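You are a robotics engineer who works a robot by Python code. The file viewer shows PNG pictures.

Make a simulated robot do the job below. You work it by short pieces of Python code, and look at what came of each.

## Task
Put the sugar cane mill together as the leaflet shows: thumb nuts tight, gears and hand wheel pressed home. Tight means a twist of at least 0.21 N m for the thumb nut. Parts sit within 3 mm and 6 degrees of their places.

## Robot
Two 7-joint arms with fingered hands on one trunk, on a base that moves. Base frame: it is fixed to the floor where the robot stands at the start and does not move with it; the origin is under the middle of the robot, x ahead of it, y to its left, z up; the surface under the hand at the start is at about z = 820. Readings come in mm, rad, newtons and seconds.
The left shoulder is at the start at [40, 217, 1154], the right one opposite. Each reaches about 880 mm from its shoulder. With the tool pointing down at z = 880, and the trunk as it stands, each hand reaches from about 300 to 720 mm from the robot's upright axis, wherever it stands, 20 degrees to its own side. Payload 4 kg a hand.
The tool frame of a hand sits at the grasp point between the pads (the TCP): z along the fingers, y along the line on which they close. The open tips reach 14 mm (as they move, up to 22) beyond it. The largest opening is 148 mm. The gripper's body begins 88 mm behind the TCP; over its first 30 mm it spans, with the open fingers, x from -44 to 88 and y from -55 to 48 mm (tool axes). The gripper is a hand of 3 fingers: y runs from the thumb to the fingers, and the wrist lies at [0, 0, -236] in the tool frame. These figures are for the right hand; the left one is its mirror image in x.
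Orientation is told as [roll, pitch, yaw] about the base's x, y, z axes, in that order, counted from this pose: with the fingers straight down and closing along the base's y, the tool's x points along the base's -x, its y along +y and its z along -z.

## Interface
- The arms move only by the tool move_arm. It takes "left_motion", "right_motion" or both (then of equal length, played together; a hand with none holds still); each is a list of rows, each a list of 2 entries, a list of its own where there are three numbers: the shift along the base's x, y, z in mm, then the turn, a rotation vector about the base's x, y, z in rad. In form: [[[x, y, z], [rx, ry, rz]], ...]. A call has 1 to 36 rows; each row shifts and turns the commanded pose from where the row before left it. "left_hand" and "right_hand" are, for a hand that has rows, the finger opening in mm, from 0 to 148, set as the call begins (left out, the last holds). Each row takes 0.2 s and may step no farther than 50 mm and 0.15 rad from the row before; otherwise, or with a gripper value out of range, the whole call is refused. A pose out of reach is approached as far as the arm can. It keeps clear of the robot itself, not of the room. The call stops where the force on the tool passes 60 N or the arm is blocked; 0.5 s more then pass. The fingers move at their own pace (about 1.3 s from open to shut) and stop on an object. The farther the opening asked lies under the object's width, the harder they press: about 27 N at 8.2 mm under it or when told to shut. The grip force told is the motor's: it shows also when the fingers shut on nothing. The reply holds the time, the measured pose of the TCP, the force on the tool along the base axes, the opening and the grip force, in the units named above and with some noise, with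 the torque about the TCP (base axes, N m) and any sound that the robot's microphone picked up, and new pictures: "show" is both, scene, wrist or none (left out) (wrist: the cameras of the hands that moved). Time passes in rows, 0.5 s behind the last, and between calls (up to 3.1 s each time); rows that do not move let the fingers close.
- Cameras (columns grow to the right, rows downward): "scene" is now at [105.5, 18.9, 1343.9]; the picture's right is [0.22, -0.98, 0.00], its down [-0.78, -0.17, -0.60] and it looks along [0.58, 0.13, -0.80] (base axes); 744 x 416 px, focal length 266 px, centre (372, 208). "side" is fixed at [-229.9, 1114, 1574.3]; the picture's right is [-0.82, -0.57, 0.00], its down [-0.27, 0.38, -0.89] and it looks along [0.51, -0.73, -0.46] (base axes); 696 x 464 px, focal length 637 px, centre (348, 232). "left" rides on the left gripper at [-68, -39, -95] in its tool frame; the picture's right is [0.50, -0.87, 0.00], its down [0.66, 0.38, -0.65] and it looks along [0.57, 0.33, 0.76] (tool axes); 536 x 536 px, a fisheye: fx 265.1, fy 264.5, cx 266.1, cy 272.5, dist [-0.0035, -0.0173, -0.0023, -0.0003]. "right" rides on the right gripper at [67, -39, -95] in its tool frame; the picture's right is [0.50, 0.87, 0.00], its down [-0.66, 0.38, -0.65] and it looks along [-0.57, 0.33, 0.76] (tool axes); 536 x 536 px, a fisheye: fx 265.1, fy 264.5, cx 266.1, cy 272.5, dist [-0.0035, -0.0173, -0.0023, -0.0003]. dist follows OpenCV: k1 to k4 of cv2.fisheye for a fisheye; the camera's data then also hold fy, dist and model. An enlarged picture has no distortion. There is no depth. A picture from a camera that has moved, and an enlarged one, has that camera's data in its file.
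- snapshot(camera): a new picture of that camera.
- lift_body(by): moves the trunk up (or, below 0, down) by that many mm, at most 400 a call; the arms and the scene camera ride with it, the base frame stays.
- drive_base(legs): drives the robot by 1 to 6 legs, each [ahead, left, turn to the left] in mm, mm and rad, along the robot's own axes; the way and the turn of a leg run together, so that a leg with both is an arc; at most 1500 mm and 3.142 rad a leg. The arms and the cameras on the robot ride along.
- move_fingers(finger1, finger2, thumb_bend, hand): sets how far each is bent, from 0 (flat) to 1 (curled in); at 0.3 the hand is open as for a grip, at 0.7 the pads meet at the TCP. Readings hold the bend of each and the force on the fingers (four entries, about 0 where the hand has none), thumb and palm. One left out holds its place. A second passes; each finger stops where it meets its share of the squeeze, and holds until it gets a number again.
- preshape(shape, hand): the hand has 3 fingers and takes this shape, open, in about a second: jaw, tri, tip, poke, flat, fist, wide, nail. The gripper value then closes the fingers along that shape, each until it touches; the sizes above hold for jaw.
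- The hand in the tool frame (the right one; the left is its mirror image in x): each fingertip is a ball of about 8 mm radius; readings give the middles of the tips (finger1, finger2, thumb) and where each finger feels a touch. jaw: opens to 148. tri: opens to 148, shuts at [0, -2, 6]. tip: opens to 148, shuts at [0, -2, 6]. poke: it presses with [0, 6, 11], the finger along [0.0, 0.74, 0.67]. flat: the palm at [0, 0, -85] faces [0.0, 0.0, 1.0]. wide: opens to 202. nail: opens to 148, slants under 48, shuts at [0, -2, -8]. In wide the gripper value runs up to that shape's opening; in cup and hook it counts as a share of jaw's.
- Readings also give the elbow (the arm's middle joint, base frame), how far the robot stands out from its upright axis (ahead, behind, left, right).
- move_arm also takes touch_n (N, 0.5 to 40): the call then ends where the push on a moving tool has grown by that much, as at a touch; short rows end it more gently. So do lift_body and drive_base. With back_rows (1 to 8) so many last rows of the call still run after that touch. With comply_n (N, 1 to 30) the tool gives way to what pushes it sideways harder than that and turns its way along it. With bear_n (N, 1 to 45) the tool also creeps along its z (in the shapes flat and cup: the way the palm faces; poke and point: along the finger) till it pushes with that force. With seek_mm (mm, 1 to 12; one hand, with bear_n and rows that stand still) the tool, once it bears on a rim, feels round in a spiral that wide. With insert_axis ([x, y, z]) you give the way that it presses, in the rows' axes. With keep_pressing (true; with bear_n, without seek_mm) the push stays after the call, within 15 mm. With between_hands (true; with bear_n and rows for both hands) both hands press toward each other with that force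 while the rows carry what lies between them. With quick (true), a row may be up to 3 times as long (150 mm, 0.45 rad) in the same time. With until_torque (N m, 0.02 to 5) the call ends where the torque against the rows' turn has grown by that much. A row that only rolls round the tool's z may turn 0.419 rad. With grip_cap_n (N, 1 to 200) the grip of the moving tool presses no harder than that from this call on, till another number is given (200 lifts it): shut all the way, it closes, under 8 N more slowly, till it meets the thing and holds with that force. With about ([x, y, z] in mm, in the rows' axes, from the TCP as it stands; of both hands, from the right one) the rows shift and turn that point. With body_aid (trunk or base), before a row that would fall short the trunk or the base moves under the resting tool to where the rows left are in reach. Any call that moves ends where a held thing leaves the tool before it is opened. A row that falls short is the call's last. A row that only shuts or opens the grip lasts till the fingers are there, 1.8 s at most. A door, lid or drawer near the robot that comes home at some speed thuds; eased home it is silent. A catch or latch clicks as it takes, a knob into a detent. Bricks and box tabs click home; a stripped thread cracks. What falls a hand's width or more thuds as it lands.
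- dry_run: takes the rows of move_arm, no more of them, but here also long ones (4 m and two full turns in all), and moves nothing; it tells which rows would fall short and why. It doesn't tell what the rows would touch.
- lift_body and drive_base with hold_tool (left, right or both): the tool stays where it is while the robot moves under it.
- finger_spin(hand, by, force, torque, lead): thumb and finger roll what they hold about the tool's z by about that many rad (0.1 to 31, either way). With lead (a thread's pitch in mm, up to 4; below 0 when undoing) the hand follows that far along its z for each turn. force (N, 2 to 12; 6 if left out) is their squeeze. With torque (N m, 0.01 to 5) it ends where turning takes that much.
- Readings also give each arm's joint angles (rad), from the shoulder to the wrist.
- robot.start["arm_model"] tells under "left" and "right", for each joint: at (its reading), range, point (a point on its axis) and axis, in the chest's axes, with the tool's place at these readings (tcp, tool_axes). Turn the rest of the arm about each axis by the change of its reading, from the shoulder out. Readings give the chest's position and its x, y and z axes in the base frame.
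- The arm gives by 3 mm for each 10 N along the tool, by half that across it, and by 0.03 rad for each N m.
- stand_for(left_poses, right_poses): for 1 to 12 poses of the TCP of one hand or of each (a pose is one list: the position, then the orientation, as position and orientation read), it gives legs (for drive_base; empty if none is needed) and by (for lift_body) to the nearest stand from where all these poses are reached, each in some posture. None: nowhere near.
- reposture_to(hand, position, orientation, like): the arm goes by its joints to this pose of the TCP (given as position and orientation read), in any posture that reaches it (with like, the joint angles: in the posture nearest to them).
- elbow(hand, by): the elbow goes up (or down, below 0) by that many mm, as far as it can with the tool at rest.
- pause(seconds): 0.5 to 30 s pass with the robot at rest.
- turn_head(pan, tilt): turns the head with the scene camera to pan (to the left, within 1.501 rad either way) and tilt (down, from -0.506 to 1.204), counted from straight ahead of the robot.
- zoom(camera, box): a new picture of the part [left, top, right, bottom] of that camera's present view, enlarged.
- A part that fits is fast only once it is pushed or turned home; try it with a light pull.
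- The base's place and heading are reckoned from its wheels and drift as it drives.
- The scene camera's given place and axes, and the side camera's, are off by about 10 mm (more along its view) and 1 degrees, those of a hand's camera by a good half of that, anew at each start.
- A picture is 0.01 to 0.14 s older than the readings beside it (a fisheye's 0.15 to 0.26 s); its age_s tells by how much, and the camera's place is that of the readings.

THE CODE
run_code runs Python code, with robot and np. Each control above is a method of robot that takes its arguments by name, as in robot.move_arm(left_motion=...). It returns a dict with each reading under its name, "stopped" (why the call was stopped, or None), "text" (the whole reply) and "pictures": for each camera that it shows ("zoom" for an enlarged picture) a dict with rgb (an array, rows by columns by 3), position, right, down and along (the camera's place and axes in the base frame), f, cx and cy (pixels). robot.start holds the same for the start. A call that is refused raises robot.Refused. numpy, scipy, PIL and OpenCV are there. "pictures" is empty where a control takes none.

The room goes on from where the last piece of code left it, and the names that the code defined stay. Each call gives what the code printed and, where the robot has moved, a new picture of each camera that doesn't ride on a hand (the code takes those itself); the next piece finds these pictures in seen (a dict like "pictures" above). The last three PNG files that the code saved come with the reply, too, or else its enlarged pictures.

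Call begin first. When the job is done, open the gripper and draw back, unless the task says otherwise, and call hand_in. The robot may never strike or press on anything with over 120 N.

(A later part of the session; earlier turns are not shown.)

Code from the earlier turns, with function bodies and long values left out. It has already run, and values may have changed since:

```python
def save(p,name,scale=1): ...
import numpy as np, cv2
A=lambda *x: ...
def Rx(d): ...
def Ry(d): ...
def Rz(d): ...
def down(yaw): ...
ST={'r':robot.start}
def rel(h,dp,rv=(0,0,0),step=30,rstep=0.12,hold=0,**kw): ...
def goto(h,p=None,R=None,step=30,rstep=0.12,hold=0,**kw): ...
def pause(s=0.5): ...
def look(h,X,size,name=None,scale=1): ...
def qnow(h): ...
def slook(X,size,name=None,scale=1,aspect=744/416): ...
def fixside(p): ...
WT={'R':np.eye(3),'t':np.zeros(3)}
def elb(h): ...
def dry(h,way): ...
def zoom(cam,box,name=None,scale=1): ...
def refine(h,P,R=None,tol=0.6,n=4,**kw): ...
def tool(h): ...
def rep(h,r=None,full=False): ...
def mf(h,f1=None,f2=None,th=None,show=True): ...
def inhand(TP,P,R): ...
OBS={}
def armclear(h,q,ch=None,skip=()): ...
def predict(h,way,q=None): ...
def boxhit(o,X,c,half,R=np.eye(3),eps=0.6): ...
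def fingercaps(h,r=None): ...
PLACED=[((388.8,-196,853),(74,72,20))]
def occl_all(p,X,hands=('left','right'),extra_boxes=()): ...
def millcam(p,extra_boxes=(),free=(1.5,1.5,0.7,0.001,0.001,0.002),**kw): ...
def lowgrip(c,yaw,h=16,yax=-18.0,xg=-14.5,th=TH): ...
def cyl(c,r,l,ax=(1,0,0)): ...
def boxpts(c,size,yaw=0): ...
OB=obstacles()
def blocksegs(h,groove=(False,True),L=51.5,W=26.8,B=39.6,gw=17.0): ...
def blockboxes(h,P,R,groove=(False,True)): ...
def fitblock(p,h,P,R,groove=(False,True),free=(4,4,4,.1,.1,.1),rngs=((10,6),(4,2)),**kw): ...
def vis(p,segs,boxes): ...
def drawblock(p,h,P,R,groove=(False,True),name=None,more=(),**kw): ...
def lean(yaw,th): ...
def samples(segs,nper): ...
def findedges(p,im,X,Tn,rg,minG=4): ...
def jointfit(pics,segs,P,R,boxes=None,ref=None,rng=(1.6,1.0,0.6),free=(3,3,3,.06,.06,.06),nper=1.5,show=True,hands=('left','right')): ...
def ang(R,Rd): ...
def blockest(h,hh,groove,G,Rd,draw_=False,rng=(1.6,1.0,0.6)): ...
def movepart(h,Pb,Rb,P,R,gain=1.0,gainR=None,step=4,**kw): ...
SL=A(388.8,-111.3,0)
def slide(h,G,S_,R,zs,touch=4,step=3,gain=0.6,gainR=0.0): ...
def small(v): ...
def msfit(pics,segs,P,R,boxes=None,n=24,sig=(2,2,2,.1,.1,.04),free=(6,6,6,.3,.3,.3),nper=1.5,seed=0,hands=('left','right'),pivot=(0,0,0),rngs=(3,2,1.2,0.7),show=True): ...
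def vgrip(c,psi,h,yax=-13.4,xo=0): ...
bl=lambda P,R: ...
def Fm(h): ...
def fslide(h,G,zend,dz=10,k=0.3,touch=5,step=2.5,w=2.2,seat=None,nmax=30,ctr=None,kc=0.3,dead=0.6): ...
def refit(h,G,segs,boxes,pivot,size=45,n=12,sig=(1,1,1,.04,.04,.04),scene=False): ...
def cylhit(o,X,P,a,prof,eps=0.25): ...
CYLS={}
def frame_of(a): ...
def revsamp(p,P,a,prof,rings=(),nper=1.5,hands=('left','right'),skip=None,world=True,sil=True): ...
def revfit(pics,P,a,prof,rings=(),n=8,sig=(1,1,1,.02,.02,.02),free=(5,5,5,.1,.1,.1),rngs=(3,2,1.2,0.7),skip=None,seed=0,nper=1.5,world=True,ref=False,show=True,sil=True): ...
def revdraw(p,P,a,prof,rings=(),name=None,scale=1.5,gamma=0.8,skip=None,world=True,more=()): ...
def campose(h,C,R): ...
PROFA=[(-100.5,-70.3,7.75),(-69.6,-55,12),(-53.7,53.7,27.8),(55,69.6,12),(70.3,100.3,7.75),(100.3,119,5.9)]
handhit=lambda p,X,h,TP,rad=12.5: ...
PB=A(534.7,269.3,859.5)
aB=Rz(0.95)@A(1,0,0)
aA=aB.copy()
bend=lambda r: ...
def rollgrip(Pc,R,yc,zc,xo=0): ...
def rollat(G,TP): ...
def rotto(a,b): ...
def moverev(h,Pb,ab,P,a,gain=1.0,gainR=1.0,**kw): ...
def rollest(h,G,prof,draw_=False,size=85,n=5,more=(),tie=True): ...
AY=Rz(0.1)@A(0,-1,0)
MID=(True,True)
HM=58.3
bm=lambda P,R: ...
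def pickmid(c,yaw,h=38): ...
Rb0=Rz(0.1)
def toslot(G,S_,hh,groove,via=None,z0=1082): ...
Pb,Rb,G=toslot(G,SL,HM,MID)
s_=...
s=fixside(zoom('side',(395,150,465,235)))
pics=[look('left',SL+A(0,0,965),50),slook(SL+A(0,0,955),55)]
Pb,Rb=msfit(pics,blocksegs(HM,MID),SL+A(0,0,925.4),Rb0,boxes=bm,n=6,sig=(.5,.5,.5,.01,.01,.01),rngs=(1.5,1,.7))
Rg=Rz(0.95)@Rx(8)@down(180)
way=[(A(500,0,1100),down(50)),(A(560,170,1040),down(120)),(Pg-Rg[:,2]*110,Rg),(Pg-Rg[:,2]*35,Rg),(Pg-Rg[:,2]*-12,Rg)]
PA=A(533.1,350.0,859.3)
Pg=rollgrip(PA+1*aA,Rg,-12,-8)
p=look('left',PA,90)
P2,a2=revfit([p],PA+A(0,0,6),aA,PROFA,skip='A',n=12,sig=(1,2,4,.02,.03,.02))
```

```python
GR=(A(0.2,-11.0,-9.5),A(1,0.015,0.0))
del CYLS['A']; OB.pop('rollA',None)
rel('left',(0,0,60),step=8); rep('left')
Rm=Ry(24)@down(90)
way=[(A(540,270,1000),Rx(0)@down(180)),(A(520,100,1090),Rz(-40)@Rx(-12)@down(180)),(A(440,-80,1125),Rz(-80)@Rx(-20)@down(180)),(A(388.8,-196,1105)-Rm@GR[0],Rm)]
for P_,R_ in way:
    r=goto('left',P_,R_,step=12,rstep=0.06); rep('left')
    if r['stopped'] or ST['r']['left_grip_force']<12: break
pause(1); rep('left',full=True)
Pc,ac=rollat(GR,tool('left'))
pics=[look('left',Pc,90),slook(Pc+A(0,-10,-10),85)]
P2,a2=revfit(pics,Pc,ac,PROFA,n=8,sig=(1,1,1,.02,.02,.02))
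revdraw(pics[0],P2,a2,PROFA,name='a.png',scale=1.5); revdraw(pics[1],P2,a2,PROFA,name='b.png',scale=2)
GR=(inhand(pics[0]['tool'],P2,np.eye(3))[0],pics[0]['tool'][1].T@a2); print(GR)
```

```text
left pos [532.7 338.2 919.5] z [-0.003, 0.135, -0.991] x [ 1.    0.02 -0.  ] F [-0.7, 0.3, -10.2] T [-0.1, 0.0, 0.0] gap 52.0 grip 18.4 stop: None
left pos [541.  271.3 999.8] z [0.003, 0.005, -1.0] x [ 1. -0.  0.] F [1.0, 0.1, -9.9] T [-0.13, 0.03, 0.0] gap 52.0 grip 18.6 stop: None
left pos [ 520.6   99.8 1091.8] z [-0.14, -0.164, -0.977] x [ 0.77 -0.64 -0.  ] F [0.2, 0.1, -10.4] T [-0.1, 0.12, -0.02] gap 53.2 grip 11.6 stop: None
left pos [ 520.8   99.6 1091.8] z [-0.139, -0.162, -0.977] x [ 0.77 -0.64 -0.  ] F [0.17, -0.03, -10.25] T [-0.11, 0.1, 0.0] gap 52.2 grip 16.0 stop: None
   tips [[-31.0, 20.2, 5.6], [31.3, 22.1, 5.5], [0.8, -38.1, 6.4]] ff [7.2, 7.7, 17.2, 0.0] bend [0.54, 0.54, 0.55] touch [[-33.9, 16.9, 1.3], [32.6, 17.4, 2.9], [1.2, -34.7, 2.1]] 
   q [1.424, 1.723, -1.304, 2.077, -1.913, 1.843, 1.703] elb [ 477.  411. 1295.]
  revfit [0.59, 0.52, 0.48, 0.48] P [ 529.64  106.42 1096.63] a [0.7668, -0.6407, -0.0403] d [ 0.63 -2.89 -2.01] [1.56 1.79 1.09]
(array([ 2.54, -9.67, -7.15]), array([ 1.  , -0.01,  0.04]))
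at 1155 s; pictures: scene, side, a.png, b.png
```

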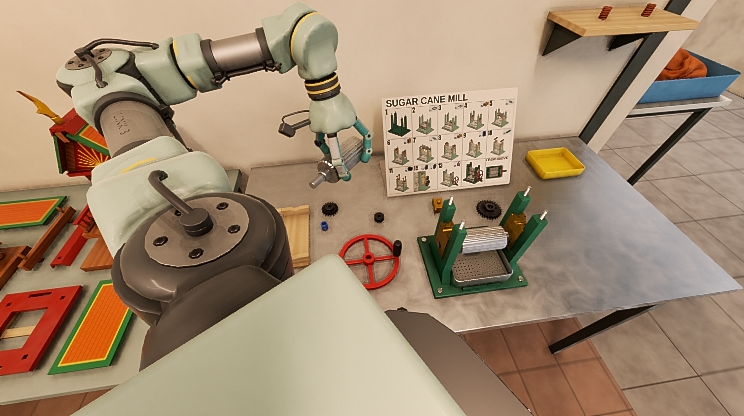

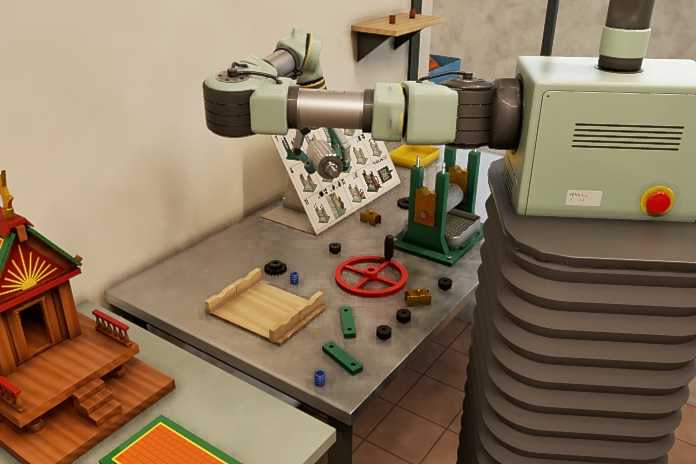

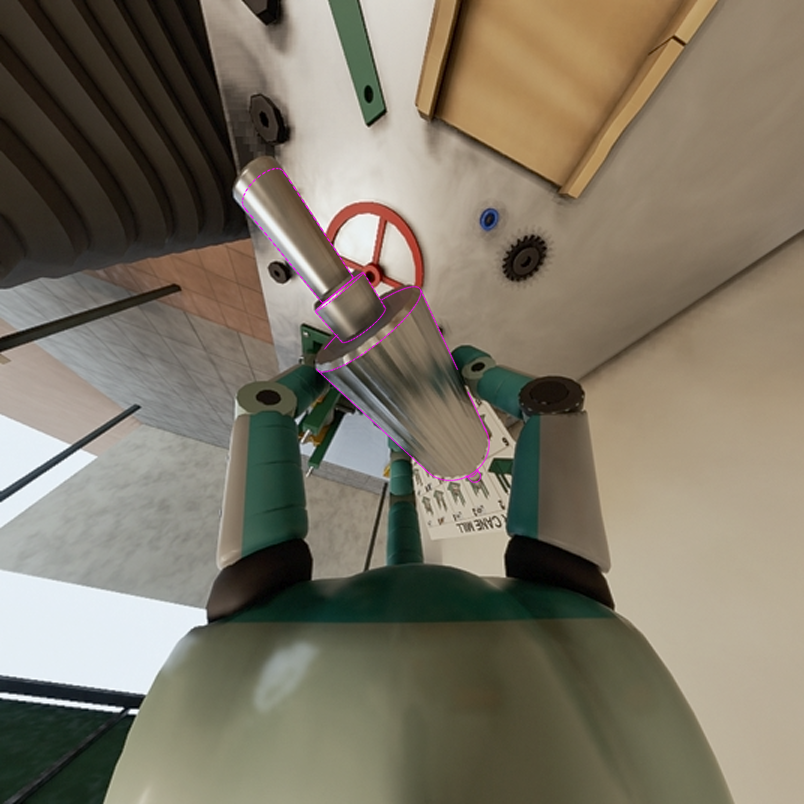

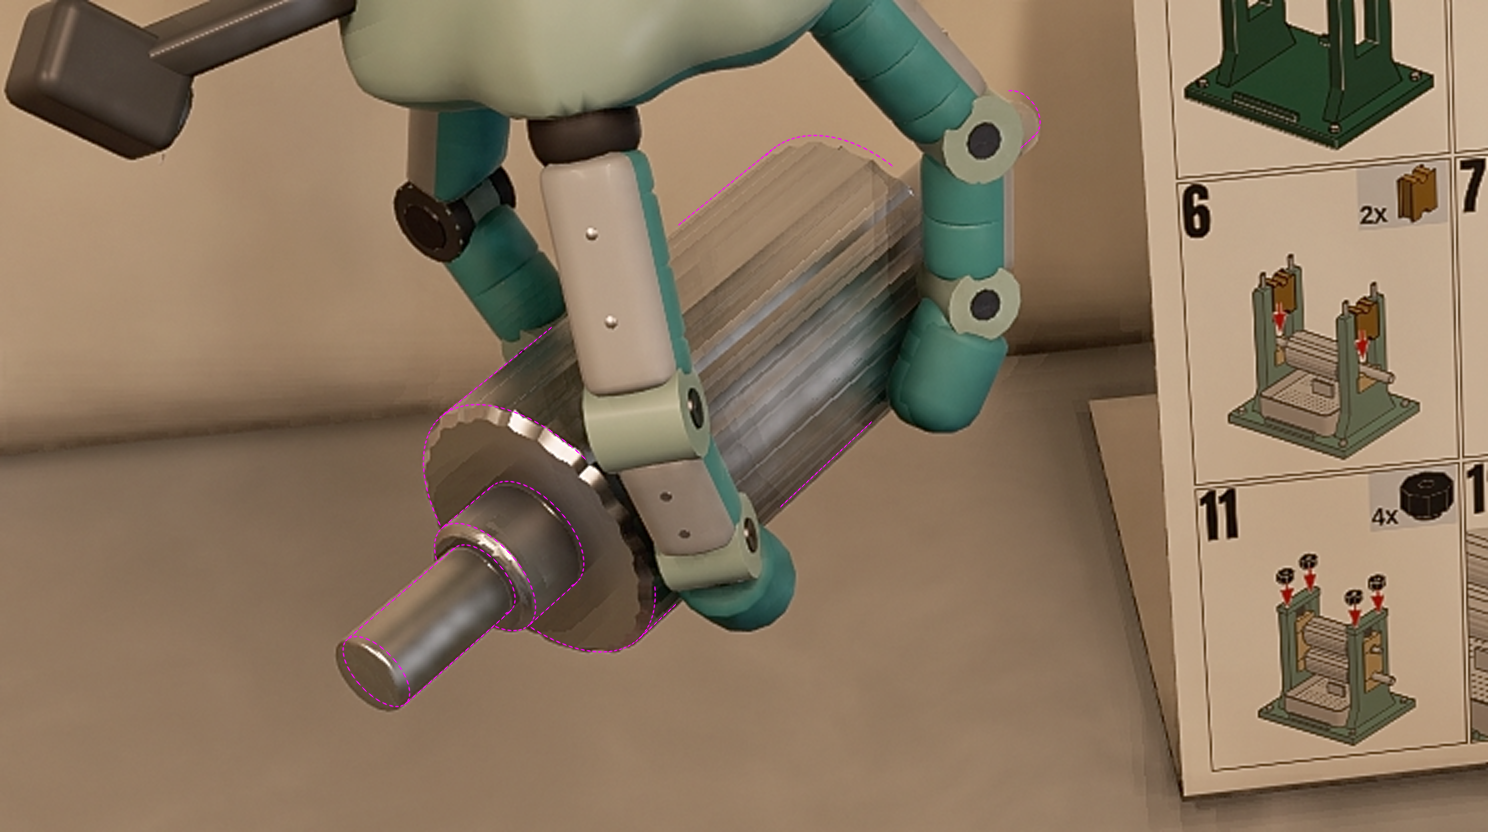

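```python
R_=Rz(0.95)@down(180)
goto('left',A(534.7,269.3,1000)-R_@GR[0],R_,step=12,rstep=0.06); rep('left')
goto('left',A(534.7,269.3,872)-R_@GR[0],R_,step=10); pause(); rep('left',full=True)
mf('left',0.68,0.68,0.72); pause(1); rep('left',full=True)
pause(3); rep('left',full=True)
Pc,ac=rollat(GR,tool('left')); p=look('left',Pc,90)
P2,a2=revfit([p],Pc-A(0,0,3),ac,PROFA,n=12,sig=(1,2,3,.02,.02,.02)); revdraw(p,P2,a2,PROFA,name='a.png',scale=1.6)
GR=(inhand(p['tool'],P2,np.eye(3))[0],p['tool'][1].T@a2); print(GR)
```

```text
left pos [530.2 258.  991.4] z [0.002, 0.001, -1.0] x [1.   0.02 0.  ] F [0.0, 0.2, -10.6] T [-0.1, 0.01, 0.01] gap 52.5 grip 20.2 stop: None
left pos [534.  261.1 864.4] z [0.002, 0.003, -1.0] x [1.   0.02 0.  ] F [-0.14, -0.17, -10.55] T [-0.11, 0.0, 0.03] gap 52.3 grip 19.7 stop: None
   tips [[-32.1, 17.0, 8.6], [31.0, 18.9, 8.1], [0.2, -41.8, 6.7]] ff [9.3, 10.4, 19.2, 0.1] bend [0.54, 0.54, 0.53] touch [[-34.4, 13.6, 0.8], [32.8, 13.6, 4.4], [-0.2, -39.2, 0.2]] 
   q [1.489, 1.908, -2.142, 2.016, -2.175, 1.15, 2.512] elb [ 431.  465. 1263.]
  fingers [[-30.0, 23.8, 11.9], [29.7, 23.8, 12.0], [-0.3, -39.0, 11.2]] [0.52, 0.52, 0.6] [5.7, 5.4, 0.0, 0.0, 11.2, 0.1] [[-34.0, 20.1, 1.7], [31.2, 19.2, 6.2], [0.1, -35.6, 4.0]] grip 11.0
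left pos [533.9 261.1 864.7] z [0.002, 0.003, -1.0] x [1.   0.02 0.  ] F [0.03, 0.25, -9.47] T [-0.05, -0.02, 0.0] gap 54.9 grip 11.3 stop: None
   tips [[-30.0, 23.8, 11.9], [29.7, 23.8, 12.0], [-0.4, -38.9, 11.7]] ff [5.7, 5.5, 11.2, 0.0] bend [0.52, 0.52, 0.6] touch [[-33.9, 18.9, 1.4], [31.8, 18.9, 7.2], [0.5, -35.1, 3.8]] 
   q [1.489, 1.908, -2.14, 2.016, -2.178, 1.152, 2.515] elb [ 431.  465. 1263.]
left pos [533.9 261.1 864.7] z [0.002, 0.003, -1.0] x [1.   0.02 0.  ] F [-0.2, 0.14, -9.69] T [-0.1, -0.03, -0.01] gap 54.9 grip 10.8 stop: None
   tips [[-30.0, 23.8, 11.9], [29.7, 23.8, 12.0], [-0.4, -38.9, 11.7]] ff [5.7, 5.6, 11.2, 0.0] bend [0.52, 0.52, 0.6] touch [[-34.3, 19.7, 2.1], [31.6, 19.5, 6.5], [-0.3, -34.8, 4.0]] 
   q [1.489, 1.908, -2.14, 2.016, -2.178, 1.152, 2.515] elb [ 431.  465. 1263.]
  revfit [0.64, 0.63, 0.58, 0.52] P [535.05 268.57 865.36] a [0.9958, 0.0264, -0.0876] d [-0.96 -1.91 -3.68] [-0.09  3.08 -0.14]
(array([ 1.54, -7.76, -0.48]), array([ 1.  , -0.01,  0.09]))
at 1168 s; pictures: scene, side, a.png
```

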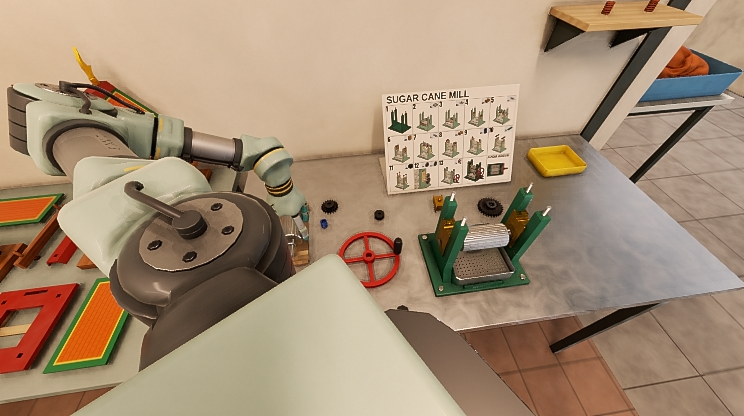

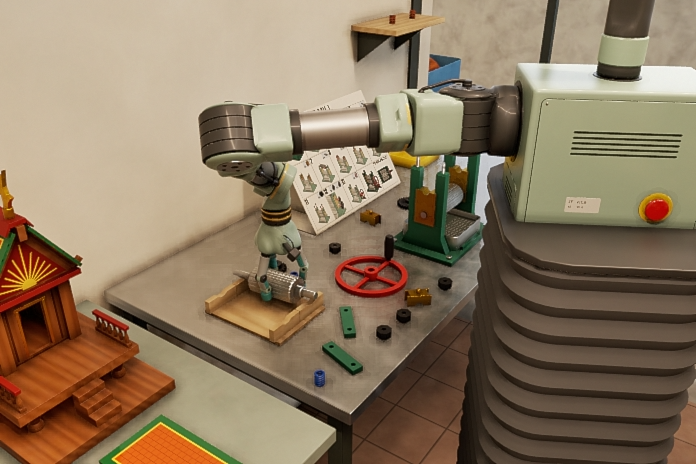

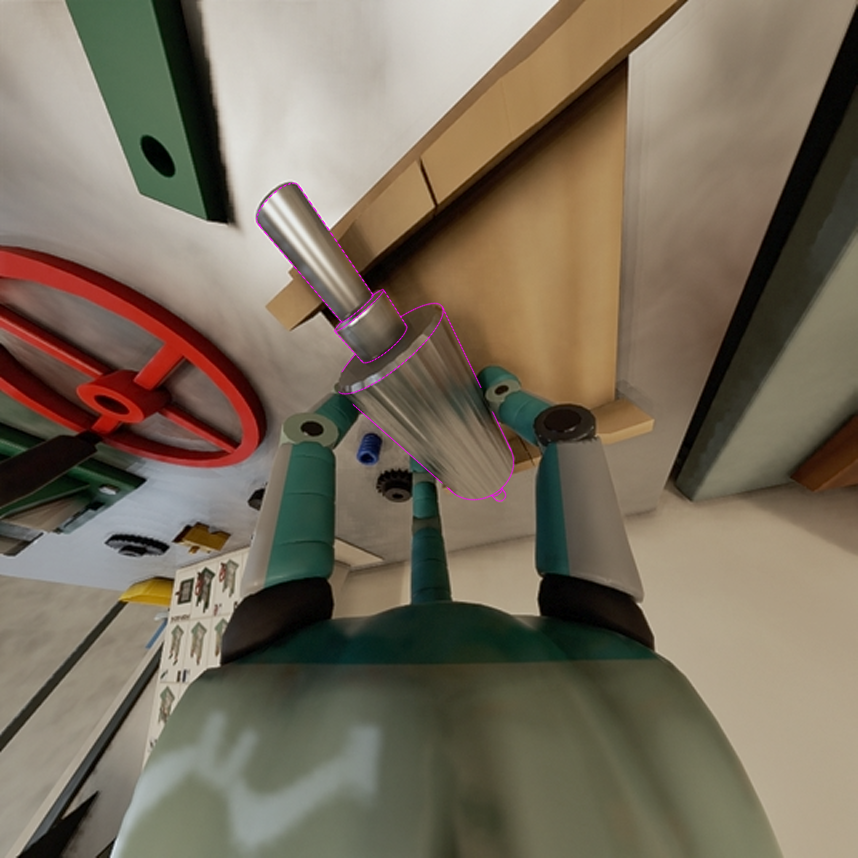

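```python
for i in range(8):
    r=rel('left',(0,0,-2),step=2,touch_n=5); pause(); F_=Fm('left'); print(F_)
    if F_[2]>-2: break
mf('left',bend(48),bend(48),bend(54)); pause()
p=look('left',PB,90); P2,a2=revfit([p],PB,aB,PROFA,n=8,sig=(2,1,1,.005,.005,.005),free=(5,2,2,.003,.003,.01))
PA2=A(P2[0],269.3,859.3)
Rg=Rz(0.95)@Rx(3)@down(180)
Pg=rollgrip(PA2+2*aA,Rg,-12,-10); r=goto('left',Pg,Rg,step=1.5,touch_n=3); pause(); rep('left',full=True)
print('axis in tool',inhand(tool('left'),PA2,np.eye(3))[0])
mf('left',0.55,0.55,0.55); pause(); rep('left')
mf('left',0.66,0.66,0.68); pause(); rep('left')
for i in range(4):
    r=rel('left',(0,0,3),step=1.5); pause(0.8); rep('left'); 
    if Fm('left')[2]<-9.5: break
mf('left',0.68,0.68,0.72); pause(1); rep('left',full=True)
r=rel('left',(0,0,6),step=1.5); pause(2); rep('left',full=True)
p=look('left',PB,90); P2,a2=revfit([p],PA2+A(0,0,7),aA,PROFA,n=12,sig=(1,2,3,.02,.02,.02)); revdraw(p,P2,a2,PROFA,name='a.png',scale=1.6)
GR=(inhand(p['tool'],P2,np.eye(3))[0],p['tool'][1].T@a2); print(GR)
```

```text
[-0.39  0.34 -9.23]
[ 0.36  0.13 -9.33]
[-0.56  0.29 -8.15]
   >> stopped in row 1 (left hand): the force on the tool changed by as much as was asked; the commanded pose now lies on the row's line, as far along as the tool got
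[-0.37  0.81 -7.41]
[ 0.61 -0.88 -3.58]
[ 2.06 -1.27  1.12]
  fingers [[-41.0, 25.9, 8.7], [39.7, 25.9, 8.8], [0.1, -60.0, 6.4]] [0.47, 0.48, 0.45] [0.9, 0.2, 0.0, 0.1, 0.0, 0.0] [[-44.4, 19.7, 1.6], None, None] grip 0.5
  revfit [0.65, 0.65, 0.65, 0.65] P [534.93 270.15 857.94] a [0.9996, 0.0286, -0.0053] d [ 0.23  0.85 -1.56] [-0.    0.3   0.69]
   >> stopped in row 2 (left hand): the held thing left the tool; the commanded pose is now the measured one
left pos [531.9 262.6 853.6] z [-0.002, 0.007, -1.0] x [ 1.    0.02 -0.  ] F [0.37, 0.0, 0.02] T [0.0, 0.01, 0.01] gap 78.7 grip 0.2 stop: None
   tips [[-37.1, 26.5, 9.1], [40.4, 26.4, 9.0], [-0.1, -59.6, 6.9]] ff [0.1, 0.1, 0.0, 0.0] bend [0.49, 0.48, 0.45] touch None 
   q [1.491, 1.885, -2.185, 1.993, -2.171, 1.103, 2.539] elb [ 436.  461. 1260.]
axis in tool [ 2.78 -6.69 -5.58]
  fingers [[-32.1, 20.5, 7.0], [32.0, 20.9, 6.3], [0.0, -40.2, 7.5]] [0.54, 0.53, 0.54] [5.2, 4.7, 0.1, 0.0, 11.0, 0.1] [[-32.6, 16.8, 2.5], [34.2, 16.3, 2.2], [0.4, -37.2, 0.8]] grip 10.3
left pos [533.7 262.  852.2] z [-0.002, 0.004, -1.0] x [ 1.    0.02 -0.  ] F [0.34, -0.05, -3.37] T [-0.1, 0.02, 0.03] gap 54.2 grip 23.2 stop: None
  fingers [[-32.0, 22.8, 9.4], [31.3, 22.8, 9.6], [0.1, -38.9, 12.7]] [0.52, 0.52, 0.62] [4.8, 4.0, 0.0, 0.0, 10.8, 0.0] [[-34.8, 18.9, 4.4], [35.0, 17.9, 3.8], [-0.9, -36.0, 2.2]] grip 9.8
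left pos [532.9 262.5 856.3] z [-0.0, 0.007, -1.0] x [ 1.    0.02 -0.  ] F [1.18, 2.01, 1.0] T [0.0, -0.02, -0.02] gap 55.6 grip 9.9 stop: None
left pos [532.7 261.1 856.8] z [-0.002, 0.003, -1.0] x [ 1.    0.02 -0.  ] F [-0.25, 0.92, -6.88] T [-0.07, -0.01, 0.02] gap 56.0 grip 11.0 stop: None
left pos [533.7 261.3 858.2] z [-0.002, 0.003, -1.0] x [ 1.    0.02 -0.  ] F [-0.29, -0.05, -9.95] T [-0.05, 0.05, 0.01] gap 56.0 grip 11.8 stop: None
  fingers [[-28.6, 26.6, 10.0], [29.2, 26.1, 9.7], [0.4, -34.6, 12.0]] [0.53, 0.53, 0.62] [11.5, 11.0, 0.0, 0.1, 22.8, 0.0] [[-31.4, 22.5, 2.6], [31.6, 21.6, 4.5], [-0.2, -32.6, 3.7]] grip 22.9
left pos [533.7 261.2 858.3] z [-0.002, 0.003, -1.0] x [ 1.    0.02 -0.  ] F [-0.05, -0.07, -10.06] T [-0.08, 0.02, -0.02] gap 52.3 grip 23.2 stop: None
   tips [[-28.6, 26.6, 10.0], [29.2, 26.1, 9.7], [0.4, -34.6, 12.0]] ff [11.4, 11.1, 22.9, 0.0] bend [0.53, 0.53, 0.62] touch [[-32.3, 21.5, 3.2], [32.9, 21.9, 3.7], [0.4, -31.9, 3.8]] 
   q [1.482, 1.895, -2.159, 2.002, -2.168, 1.122, 2.525] elb [ 430.  465. 1261.]
left pos [532.4 262.  866.3] z [-0.002, 0.003, -1.0] x [ 1.    0.02 -0.  ] F [-0.06, 0.06, -10.19] T [-0.03, 0.04, 0.02] gap 52.3 grip 22.4 stop: None
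   tips [[-28.6, 26.6, 10.0], [29.2, 26.1, 9.7], [0.4, -34.6, 12.0]] ff [11.4, 11.2, 22.9, 0.1] bend [0.53, 0.53, 0.62] touch [[-31.7, 22.2, 2.8], [32.3, 21.4, 4.0], [-0.2, -32.3, 4.1]] 
   q [1.471, 1.908, -2.126, 2.018, -2.168, 1.15, 2.512] elb [ 434.  467. 1264.]
  revfit [0.63, 0.6, 0.52, 0.5] P [535.23 266.59 867.77] a [0.9994, 0.0198, -0.0282] d [ 0.29 -2.71  1.47] [-0.03  1.62  0.18]
(array([ 3.33, -4.73, -1.59]), array([ 1.  , -0.  ,  0.03]))
at 1192 s; pictures: scene, side, a.png
```

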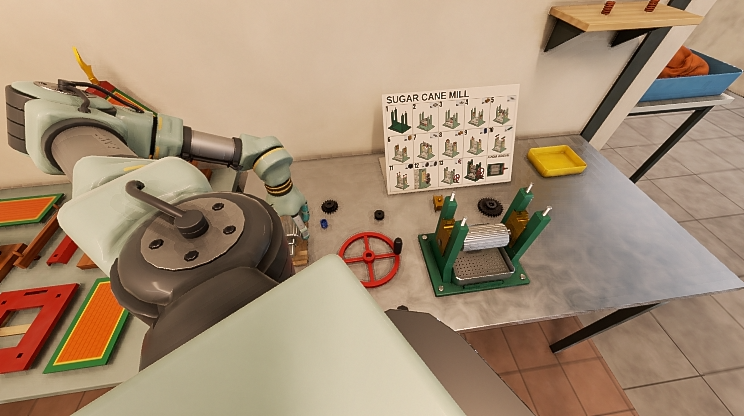

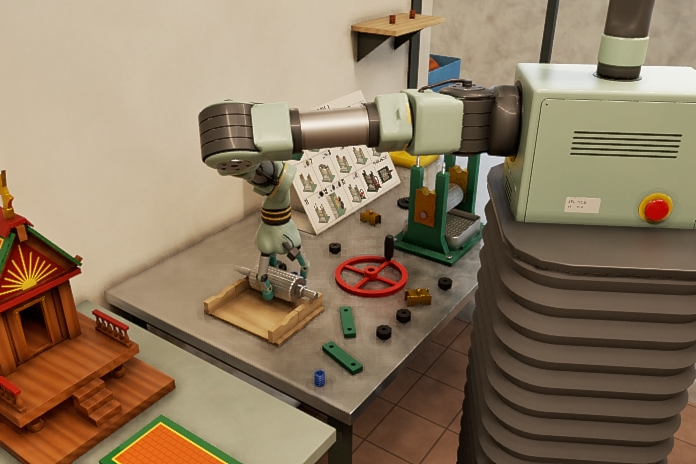

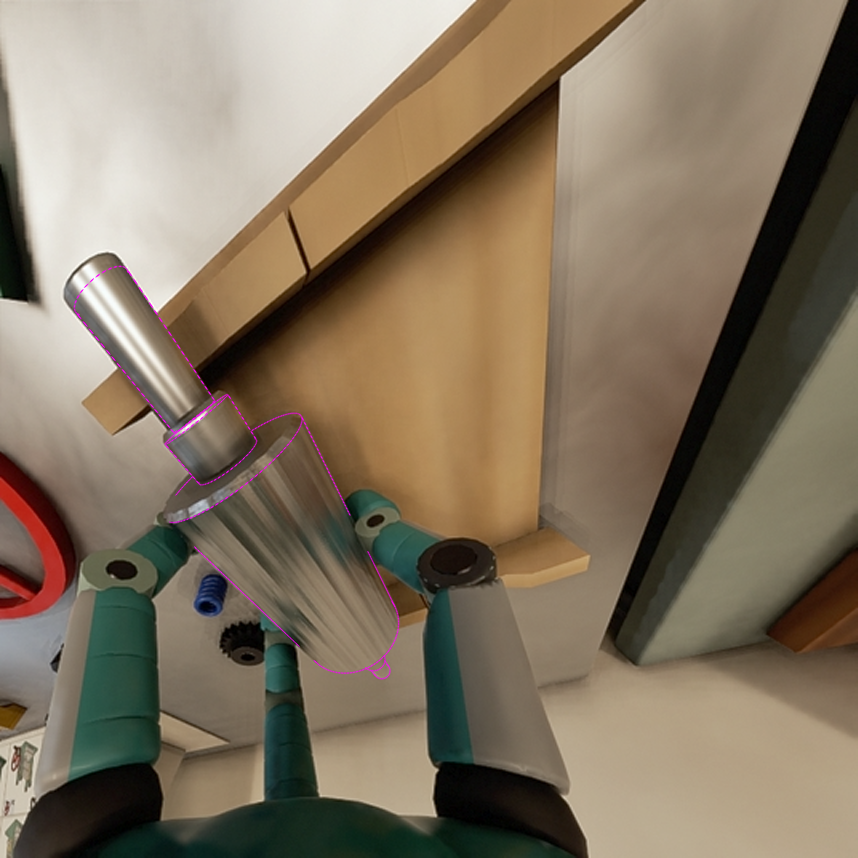

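```python
GR=(A(1.8,-5.0,-1.5),A(1,0,0.02))
rel('left',(0,0,60),step=8); rep('left')
Rm=Ry(24)@down(90)
way=[(A(540,230,1000),Rx(-10)@down(180)),(A(520,100,1090),Rz(-40)@Rx(-15)@down(180)),(A(440,-80,1125),Rz(-80)@Rx(-20)@down(180)),(A(388.8,-196,1105)-Rm@GR[0],Rm)]
for P_,R_ in way:
    r=goto('left',P_,R_,step=12,rstep=0.06); rep('left')
    if r['stopped'] or ST['r']['left_grip_force']<12: break
pause(1); rep('left',full=True)
Pc,ac=rollat(GR,tool('left'))
pics=[look('left',Pc,90),slook(Pc+A(0,-10,-10),85)]
P2,a2=revfit(pics,Pc,ac,PROFA,n=12,sig=(1,1.5,1,.02,.02,.02))
revdraw(pics[0],P2,a2,PROFA,name='a.png',scale=1.5); revdraw(pics[1],P2,a2,PROFA,name='b.png',scale=2)
GR=(inhand(pics[0]['tool'],P2,np.eye(3))[0],pics[0]['tool'][1].T@a2); print(GR)
```

```text
left pos [531.6 261.4 925.6] z [-0.002, 0.003, -1.0] x [ 1.    0.02 -0.  ] F [-0.6, 0.3, -9.8] T [-0.06, 0.02, -0.02] gap 52.1 grip 22.8 stop: None
left pos [542.  231.7 999.6] z [0.002, -0.165, -0.986] x [1. 0. 0.] F [-1.2, -0.2, -10.7] T [-0.07, 0.04, -0.05] gap 52.1 grip 23.2 stop: None
   !! off [ 0.98  3.47 -1.6 ] [ 0.04 -0.41 -0.22]
left pos [ 519.    96.5 1091.6] z [-0.173, -0.2, -0.965] x [ 0.77 -0.64 -0.  ] F [0.5, -0.5, -10.7] T [0.0, 0.08, -0.01] gap 52.1 grip 22.8 stop: None
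   !! off [-0.91 -3.1   0.7 ] [ 0.02 -0.11 -0.05]
left pos [ 440.9  -76.9 1124.3] z [-0.339, -0.06, -0.939] x [ 0.17 -0.98  0.  ] F [0.9, -0.1, -9.6] T [0.01, 0.05, -0.03] gap 52.1 grip 22.3 stop: None
left pos [ 381.8 -194.1 1106.5] z [-0.406, -0.002, -0.914] x [-0. -1.  0.] F [0.5, 0.3, -10.2] T [0.0, 0.08, -0.01] gap 52.1 grip 22.8 stop: None
left pos [ 381.1 -193.  1106.3] z [-0.406, -0.002, -0.914] x [-0. -1.  0.] F [-0.27, -0.03, -10.4] T [0.02, 0.08, -0.01] gap 52.1 grip 22.7 stop: None
   tips [[-29.0, 25.4, 9.9], [29.2, 26.1, 9.7], [-0.2, -36.1, 11.9]] ff [10.1, 10.4, 25.0, 0.0] bend [0.53, 0.53, 0.62] touch [[-32.0, 21.7, 2.8], [32.3, 22.0, 3.5], [-0.1, -32.8, 4.0]] 
   q [1.492, 0.789, -1.307, 1.59, -1.901, 2.026, 1.216] elb [ 518.   85. 1269.]
  revfit [0.65, 0.65, 0.65, 0.65] P [ 387.87 -195.28 1107.32] a [-0.0153, -0.9997, -0.0196] d [ 1.6  -0.72  1.25] [ 0.24 -0.07 -0.31]
(array([ 2.52, -5.96, -3.29]), array([1.  , 0.  , 0.03]))
at 1208 s; pictures: scene, side, a.png, b.png
```

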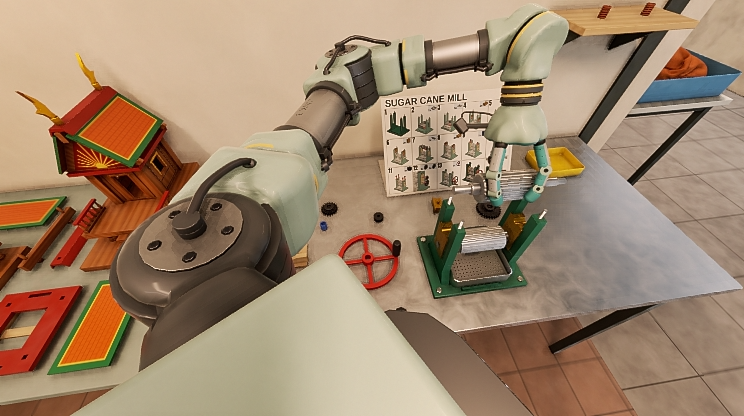

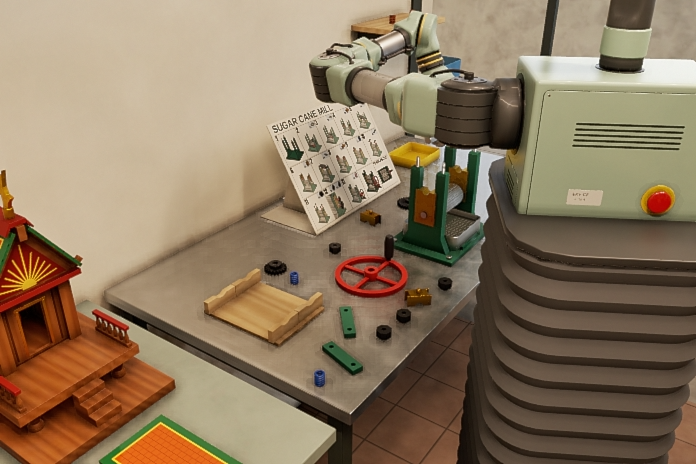

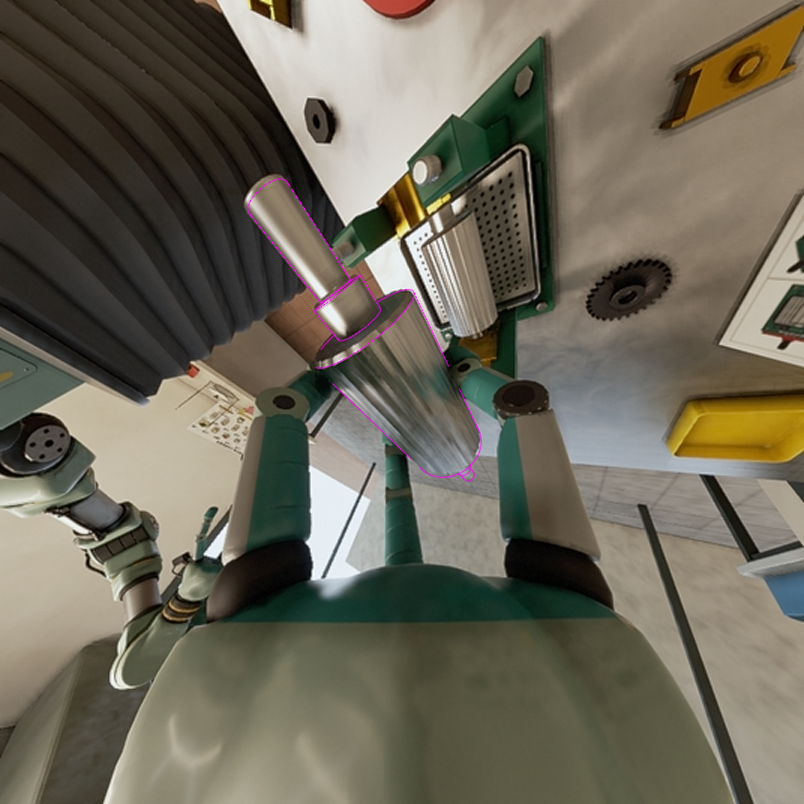

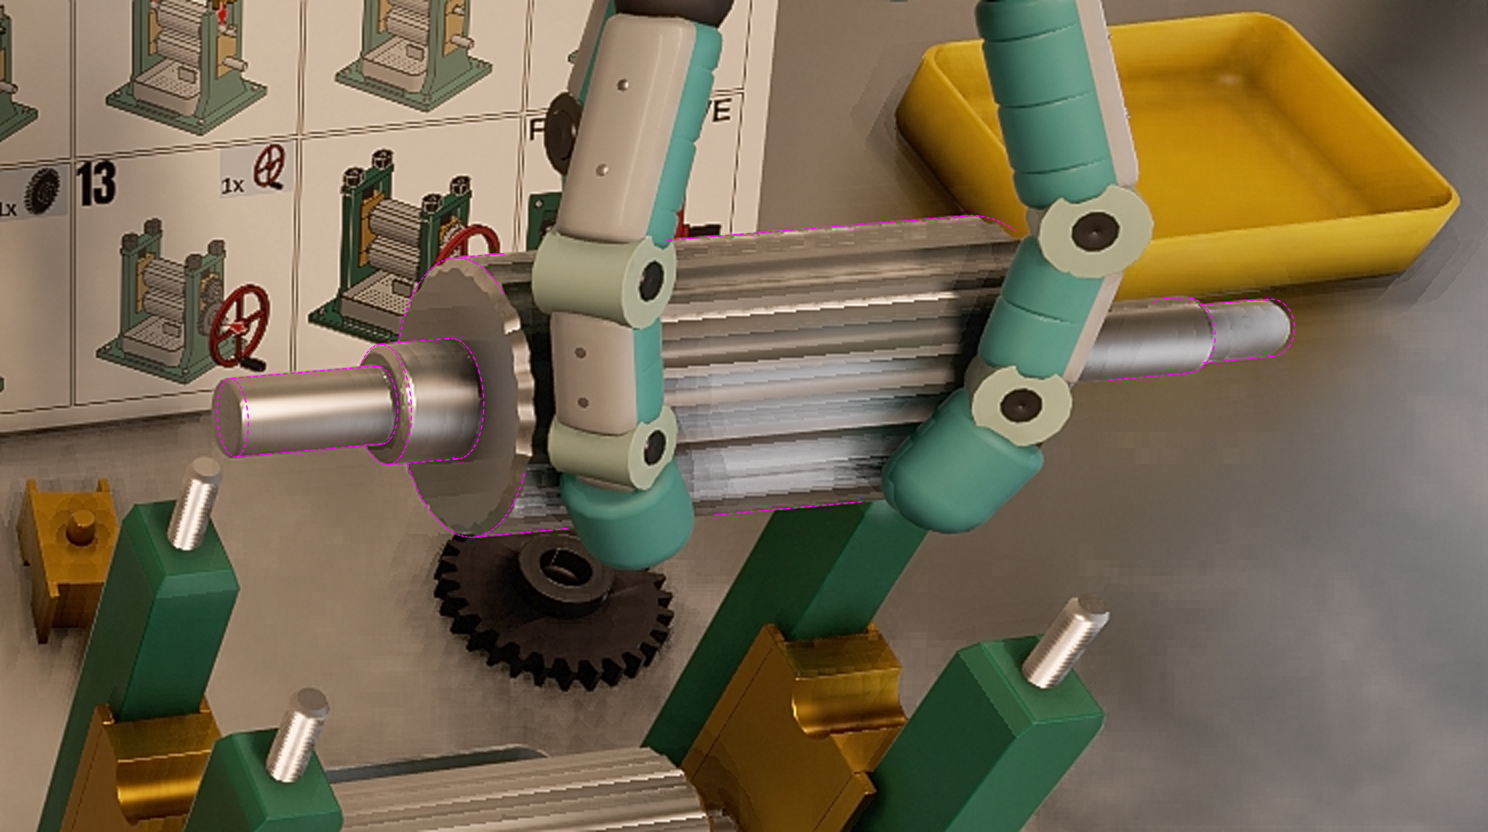

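```python
CR=A(388.8,-196.0,0)
movepart('left',P2,np.eye(3),CR+A(0,0,1075),Ry(-2.5)@rotto(a2,AY),step=6); pause(); rep('left')
for z in(1035,1008):
    Pc,ac=rollat(GR,tool('left')); r=moverev('left',Pc,ac,CR+A(0,0,z),AY,gain=0.7,gainR=0.5,step=5,touch_n=4); pause(); rep('left'); print(rollat(GR,tool('left')),armclear('left',qnow('left')),elb('left'))
    if r['stopped']: break
if not r['stopped']:
    P2,a2,GR,pics=rollest('left',GR,PROFA,False,n=4)
    moverev('left',P2,a2,CR+A(0,0,999),AY,gain=0.9,step=3,touch_n=4)
    P2,a2,GR2,pics=rollest('left',GR,PROFA,False,n=3)
    moverev('left',P2,a2,CR+A(0,0,995),AY,gain=0.8,gainR=0.7,step=2,touch_n=4)
    P2,a2,GR2,pics=rollest('left',GR,PROFA,False,n=3); rep('left')
    for i in range(11):
        r=rel('left',(0,0,-1.8),step=1.8,touch_n=4); pause(0.6); F_=Fm('left'); Pc,ac=rollat(GR,tool('left'))
        print(Pc,F_,WT['R']@A(ST['r']['left_torque']),r['stopped'] is not None)
        if F_[2]>-6: break
P2,a2,GR2,pics=rollest('left',GR,PROFA,True,n=3)
s=fixside(zoom('side',(400,150,480,215))); save(s,'c.png',1.5)
```

```text
left pos [ 385.3 -194.3 1074.5] z [-0.363, -0.027, -0.931] x [ 0.02 -1.    0.02] F [0.38, 0.2, -10.45] T [0.03, 0.05, 0.0] gap 52.1 grip 22.9 stop: None
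left pos [ 381.7 -194.3 1034.3] z [-0.363, -0.027, -0.931] x [ 0.02 -1.    0.02] F [-0.09, 0.01, -10.47] T [0.01, 0.03, 0.03] gap 52.1 grip 23.2 stop: None
(array([ 388.67, -195.82, 1034.59]), array([ 0., -1., -0.])) [(43, 'cam', 'mill'), (76, 'palm', 'mill'), (119, 'wrist', 'mill')] [ 513.67   90.78 1229.8 ]
left pos [ 382.6 -193.2 1007.1] z [-0.363, -0.027, -0.931] x [ 0.02 -1.    0.02] F [0.38, -0.21, -10.41] T [0.05, 0.07, -0.03] gap 52.1 grip 22.8 stop: None
(array([ 389.71, -195.32, 1008.  ]), array([ 0., -1., -0.])) [(23, 'cam', 'mill'), (57, 'palm', 'mill'), (96, 'wrist', 'mill')] [ 510.75   92.75 1218.3 ]
  revfit [0.62, 0.62, 0.62, 0.51] P [ 389.64 -195.43 1007.63] a [0.0112, -0.9999, -0.01] d [-0.02 -0.05 -0.38] [0.53 0.   0.47]
  revfit [0.66, 0.65, 0.55] P [ 387.54 -195.14  998.34] a [0.002, -1.0, -0.0023] d [-0.45  0.25 -0.64] [ 0.25 -0.    0.54]
  revfit [0.68, 0.68, 0.53] P [ 389.31 -196.59  994.46] a [0.0067, -0.9999, -0.0088] d [-0.43 -0.29 -1.35] [ 0.65 -0.    0.82]
left pos [ 381.4 -194.2  994.8] z [-0.366, -0.029, -0.93] x [ 0.01 -1.    0.03] F [-0.02, -0.29, -9.82] T [0.0, 0.08, 0.01] gap 52.1 grip 23.1 stop: None
[ 389.81 -196.77  994.91] [  0.18  -0.25 -10.18] [ 0.04  0.04 -0.01] False
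[ 388.86 -197.    992.9 ] [ 0.01 -0.51 -9.92] [0.03 0.06 0.  ] False
[ 389.69 -197.1   990.67] [ -0.13   0.07 -10.63] [-0.01  0.06 -0.02] False
[ 390.11 -196.14  989.4 ] [ -0.22   0.22 -10.6 ] [ 0.05  0.07 -0.02] False
[ 390.44 -197.1   988.84] [ -0.1    1.4  -10.02] [ 0.07  0.05 -0.03] False
[ 391.02 -196.43  986.2 ] [-1.11 -0.05 -9.48] [0.08 0.06 0.04] False
[ 390.52 -196.64  984.04] [-1.11  0.57 -8.97] [0.14 0.07 0.13] False
[ 390.51 -196.51  983.85] [-1.04 -0.29 -7.06] [0.13 0.05 0.09] False
[ 390.59 -196.41  983.55] [-1.33 -1.29 -1.64] [0.09 0.02 0.09] False
  revfit [0.65, 0.65, 0.46] P [ 389.31 -196.19  983.04] a [0.0047, -1.0, -0.0041] d [-1.14  0.47 -0.7 ] [0.77 0.09 1.05]
at 1231 s; pictures: scene, side, a.png, b.png, c.png
```

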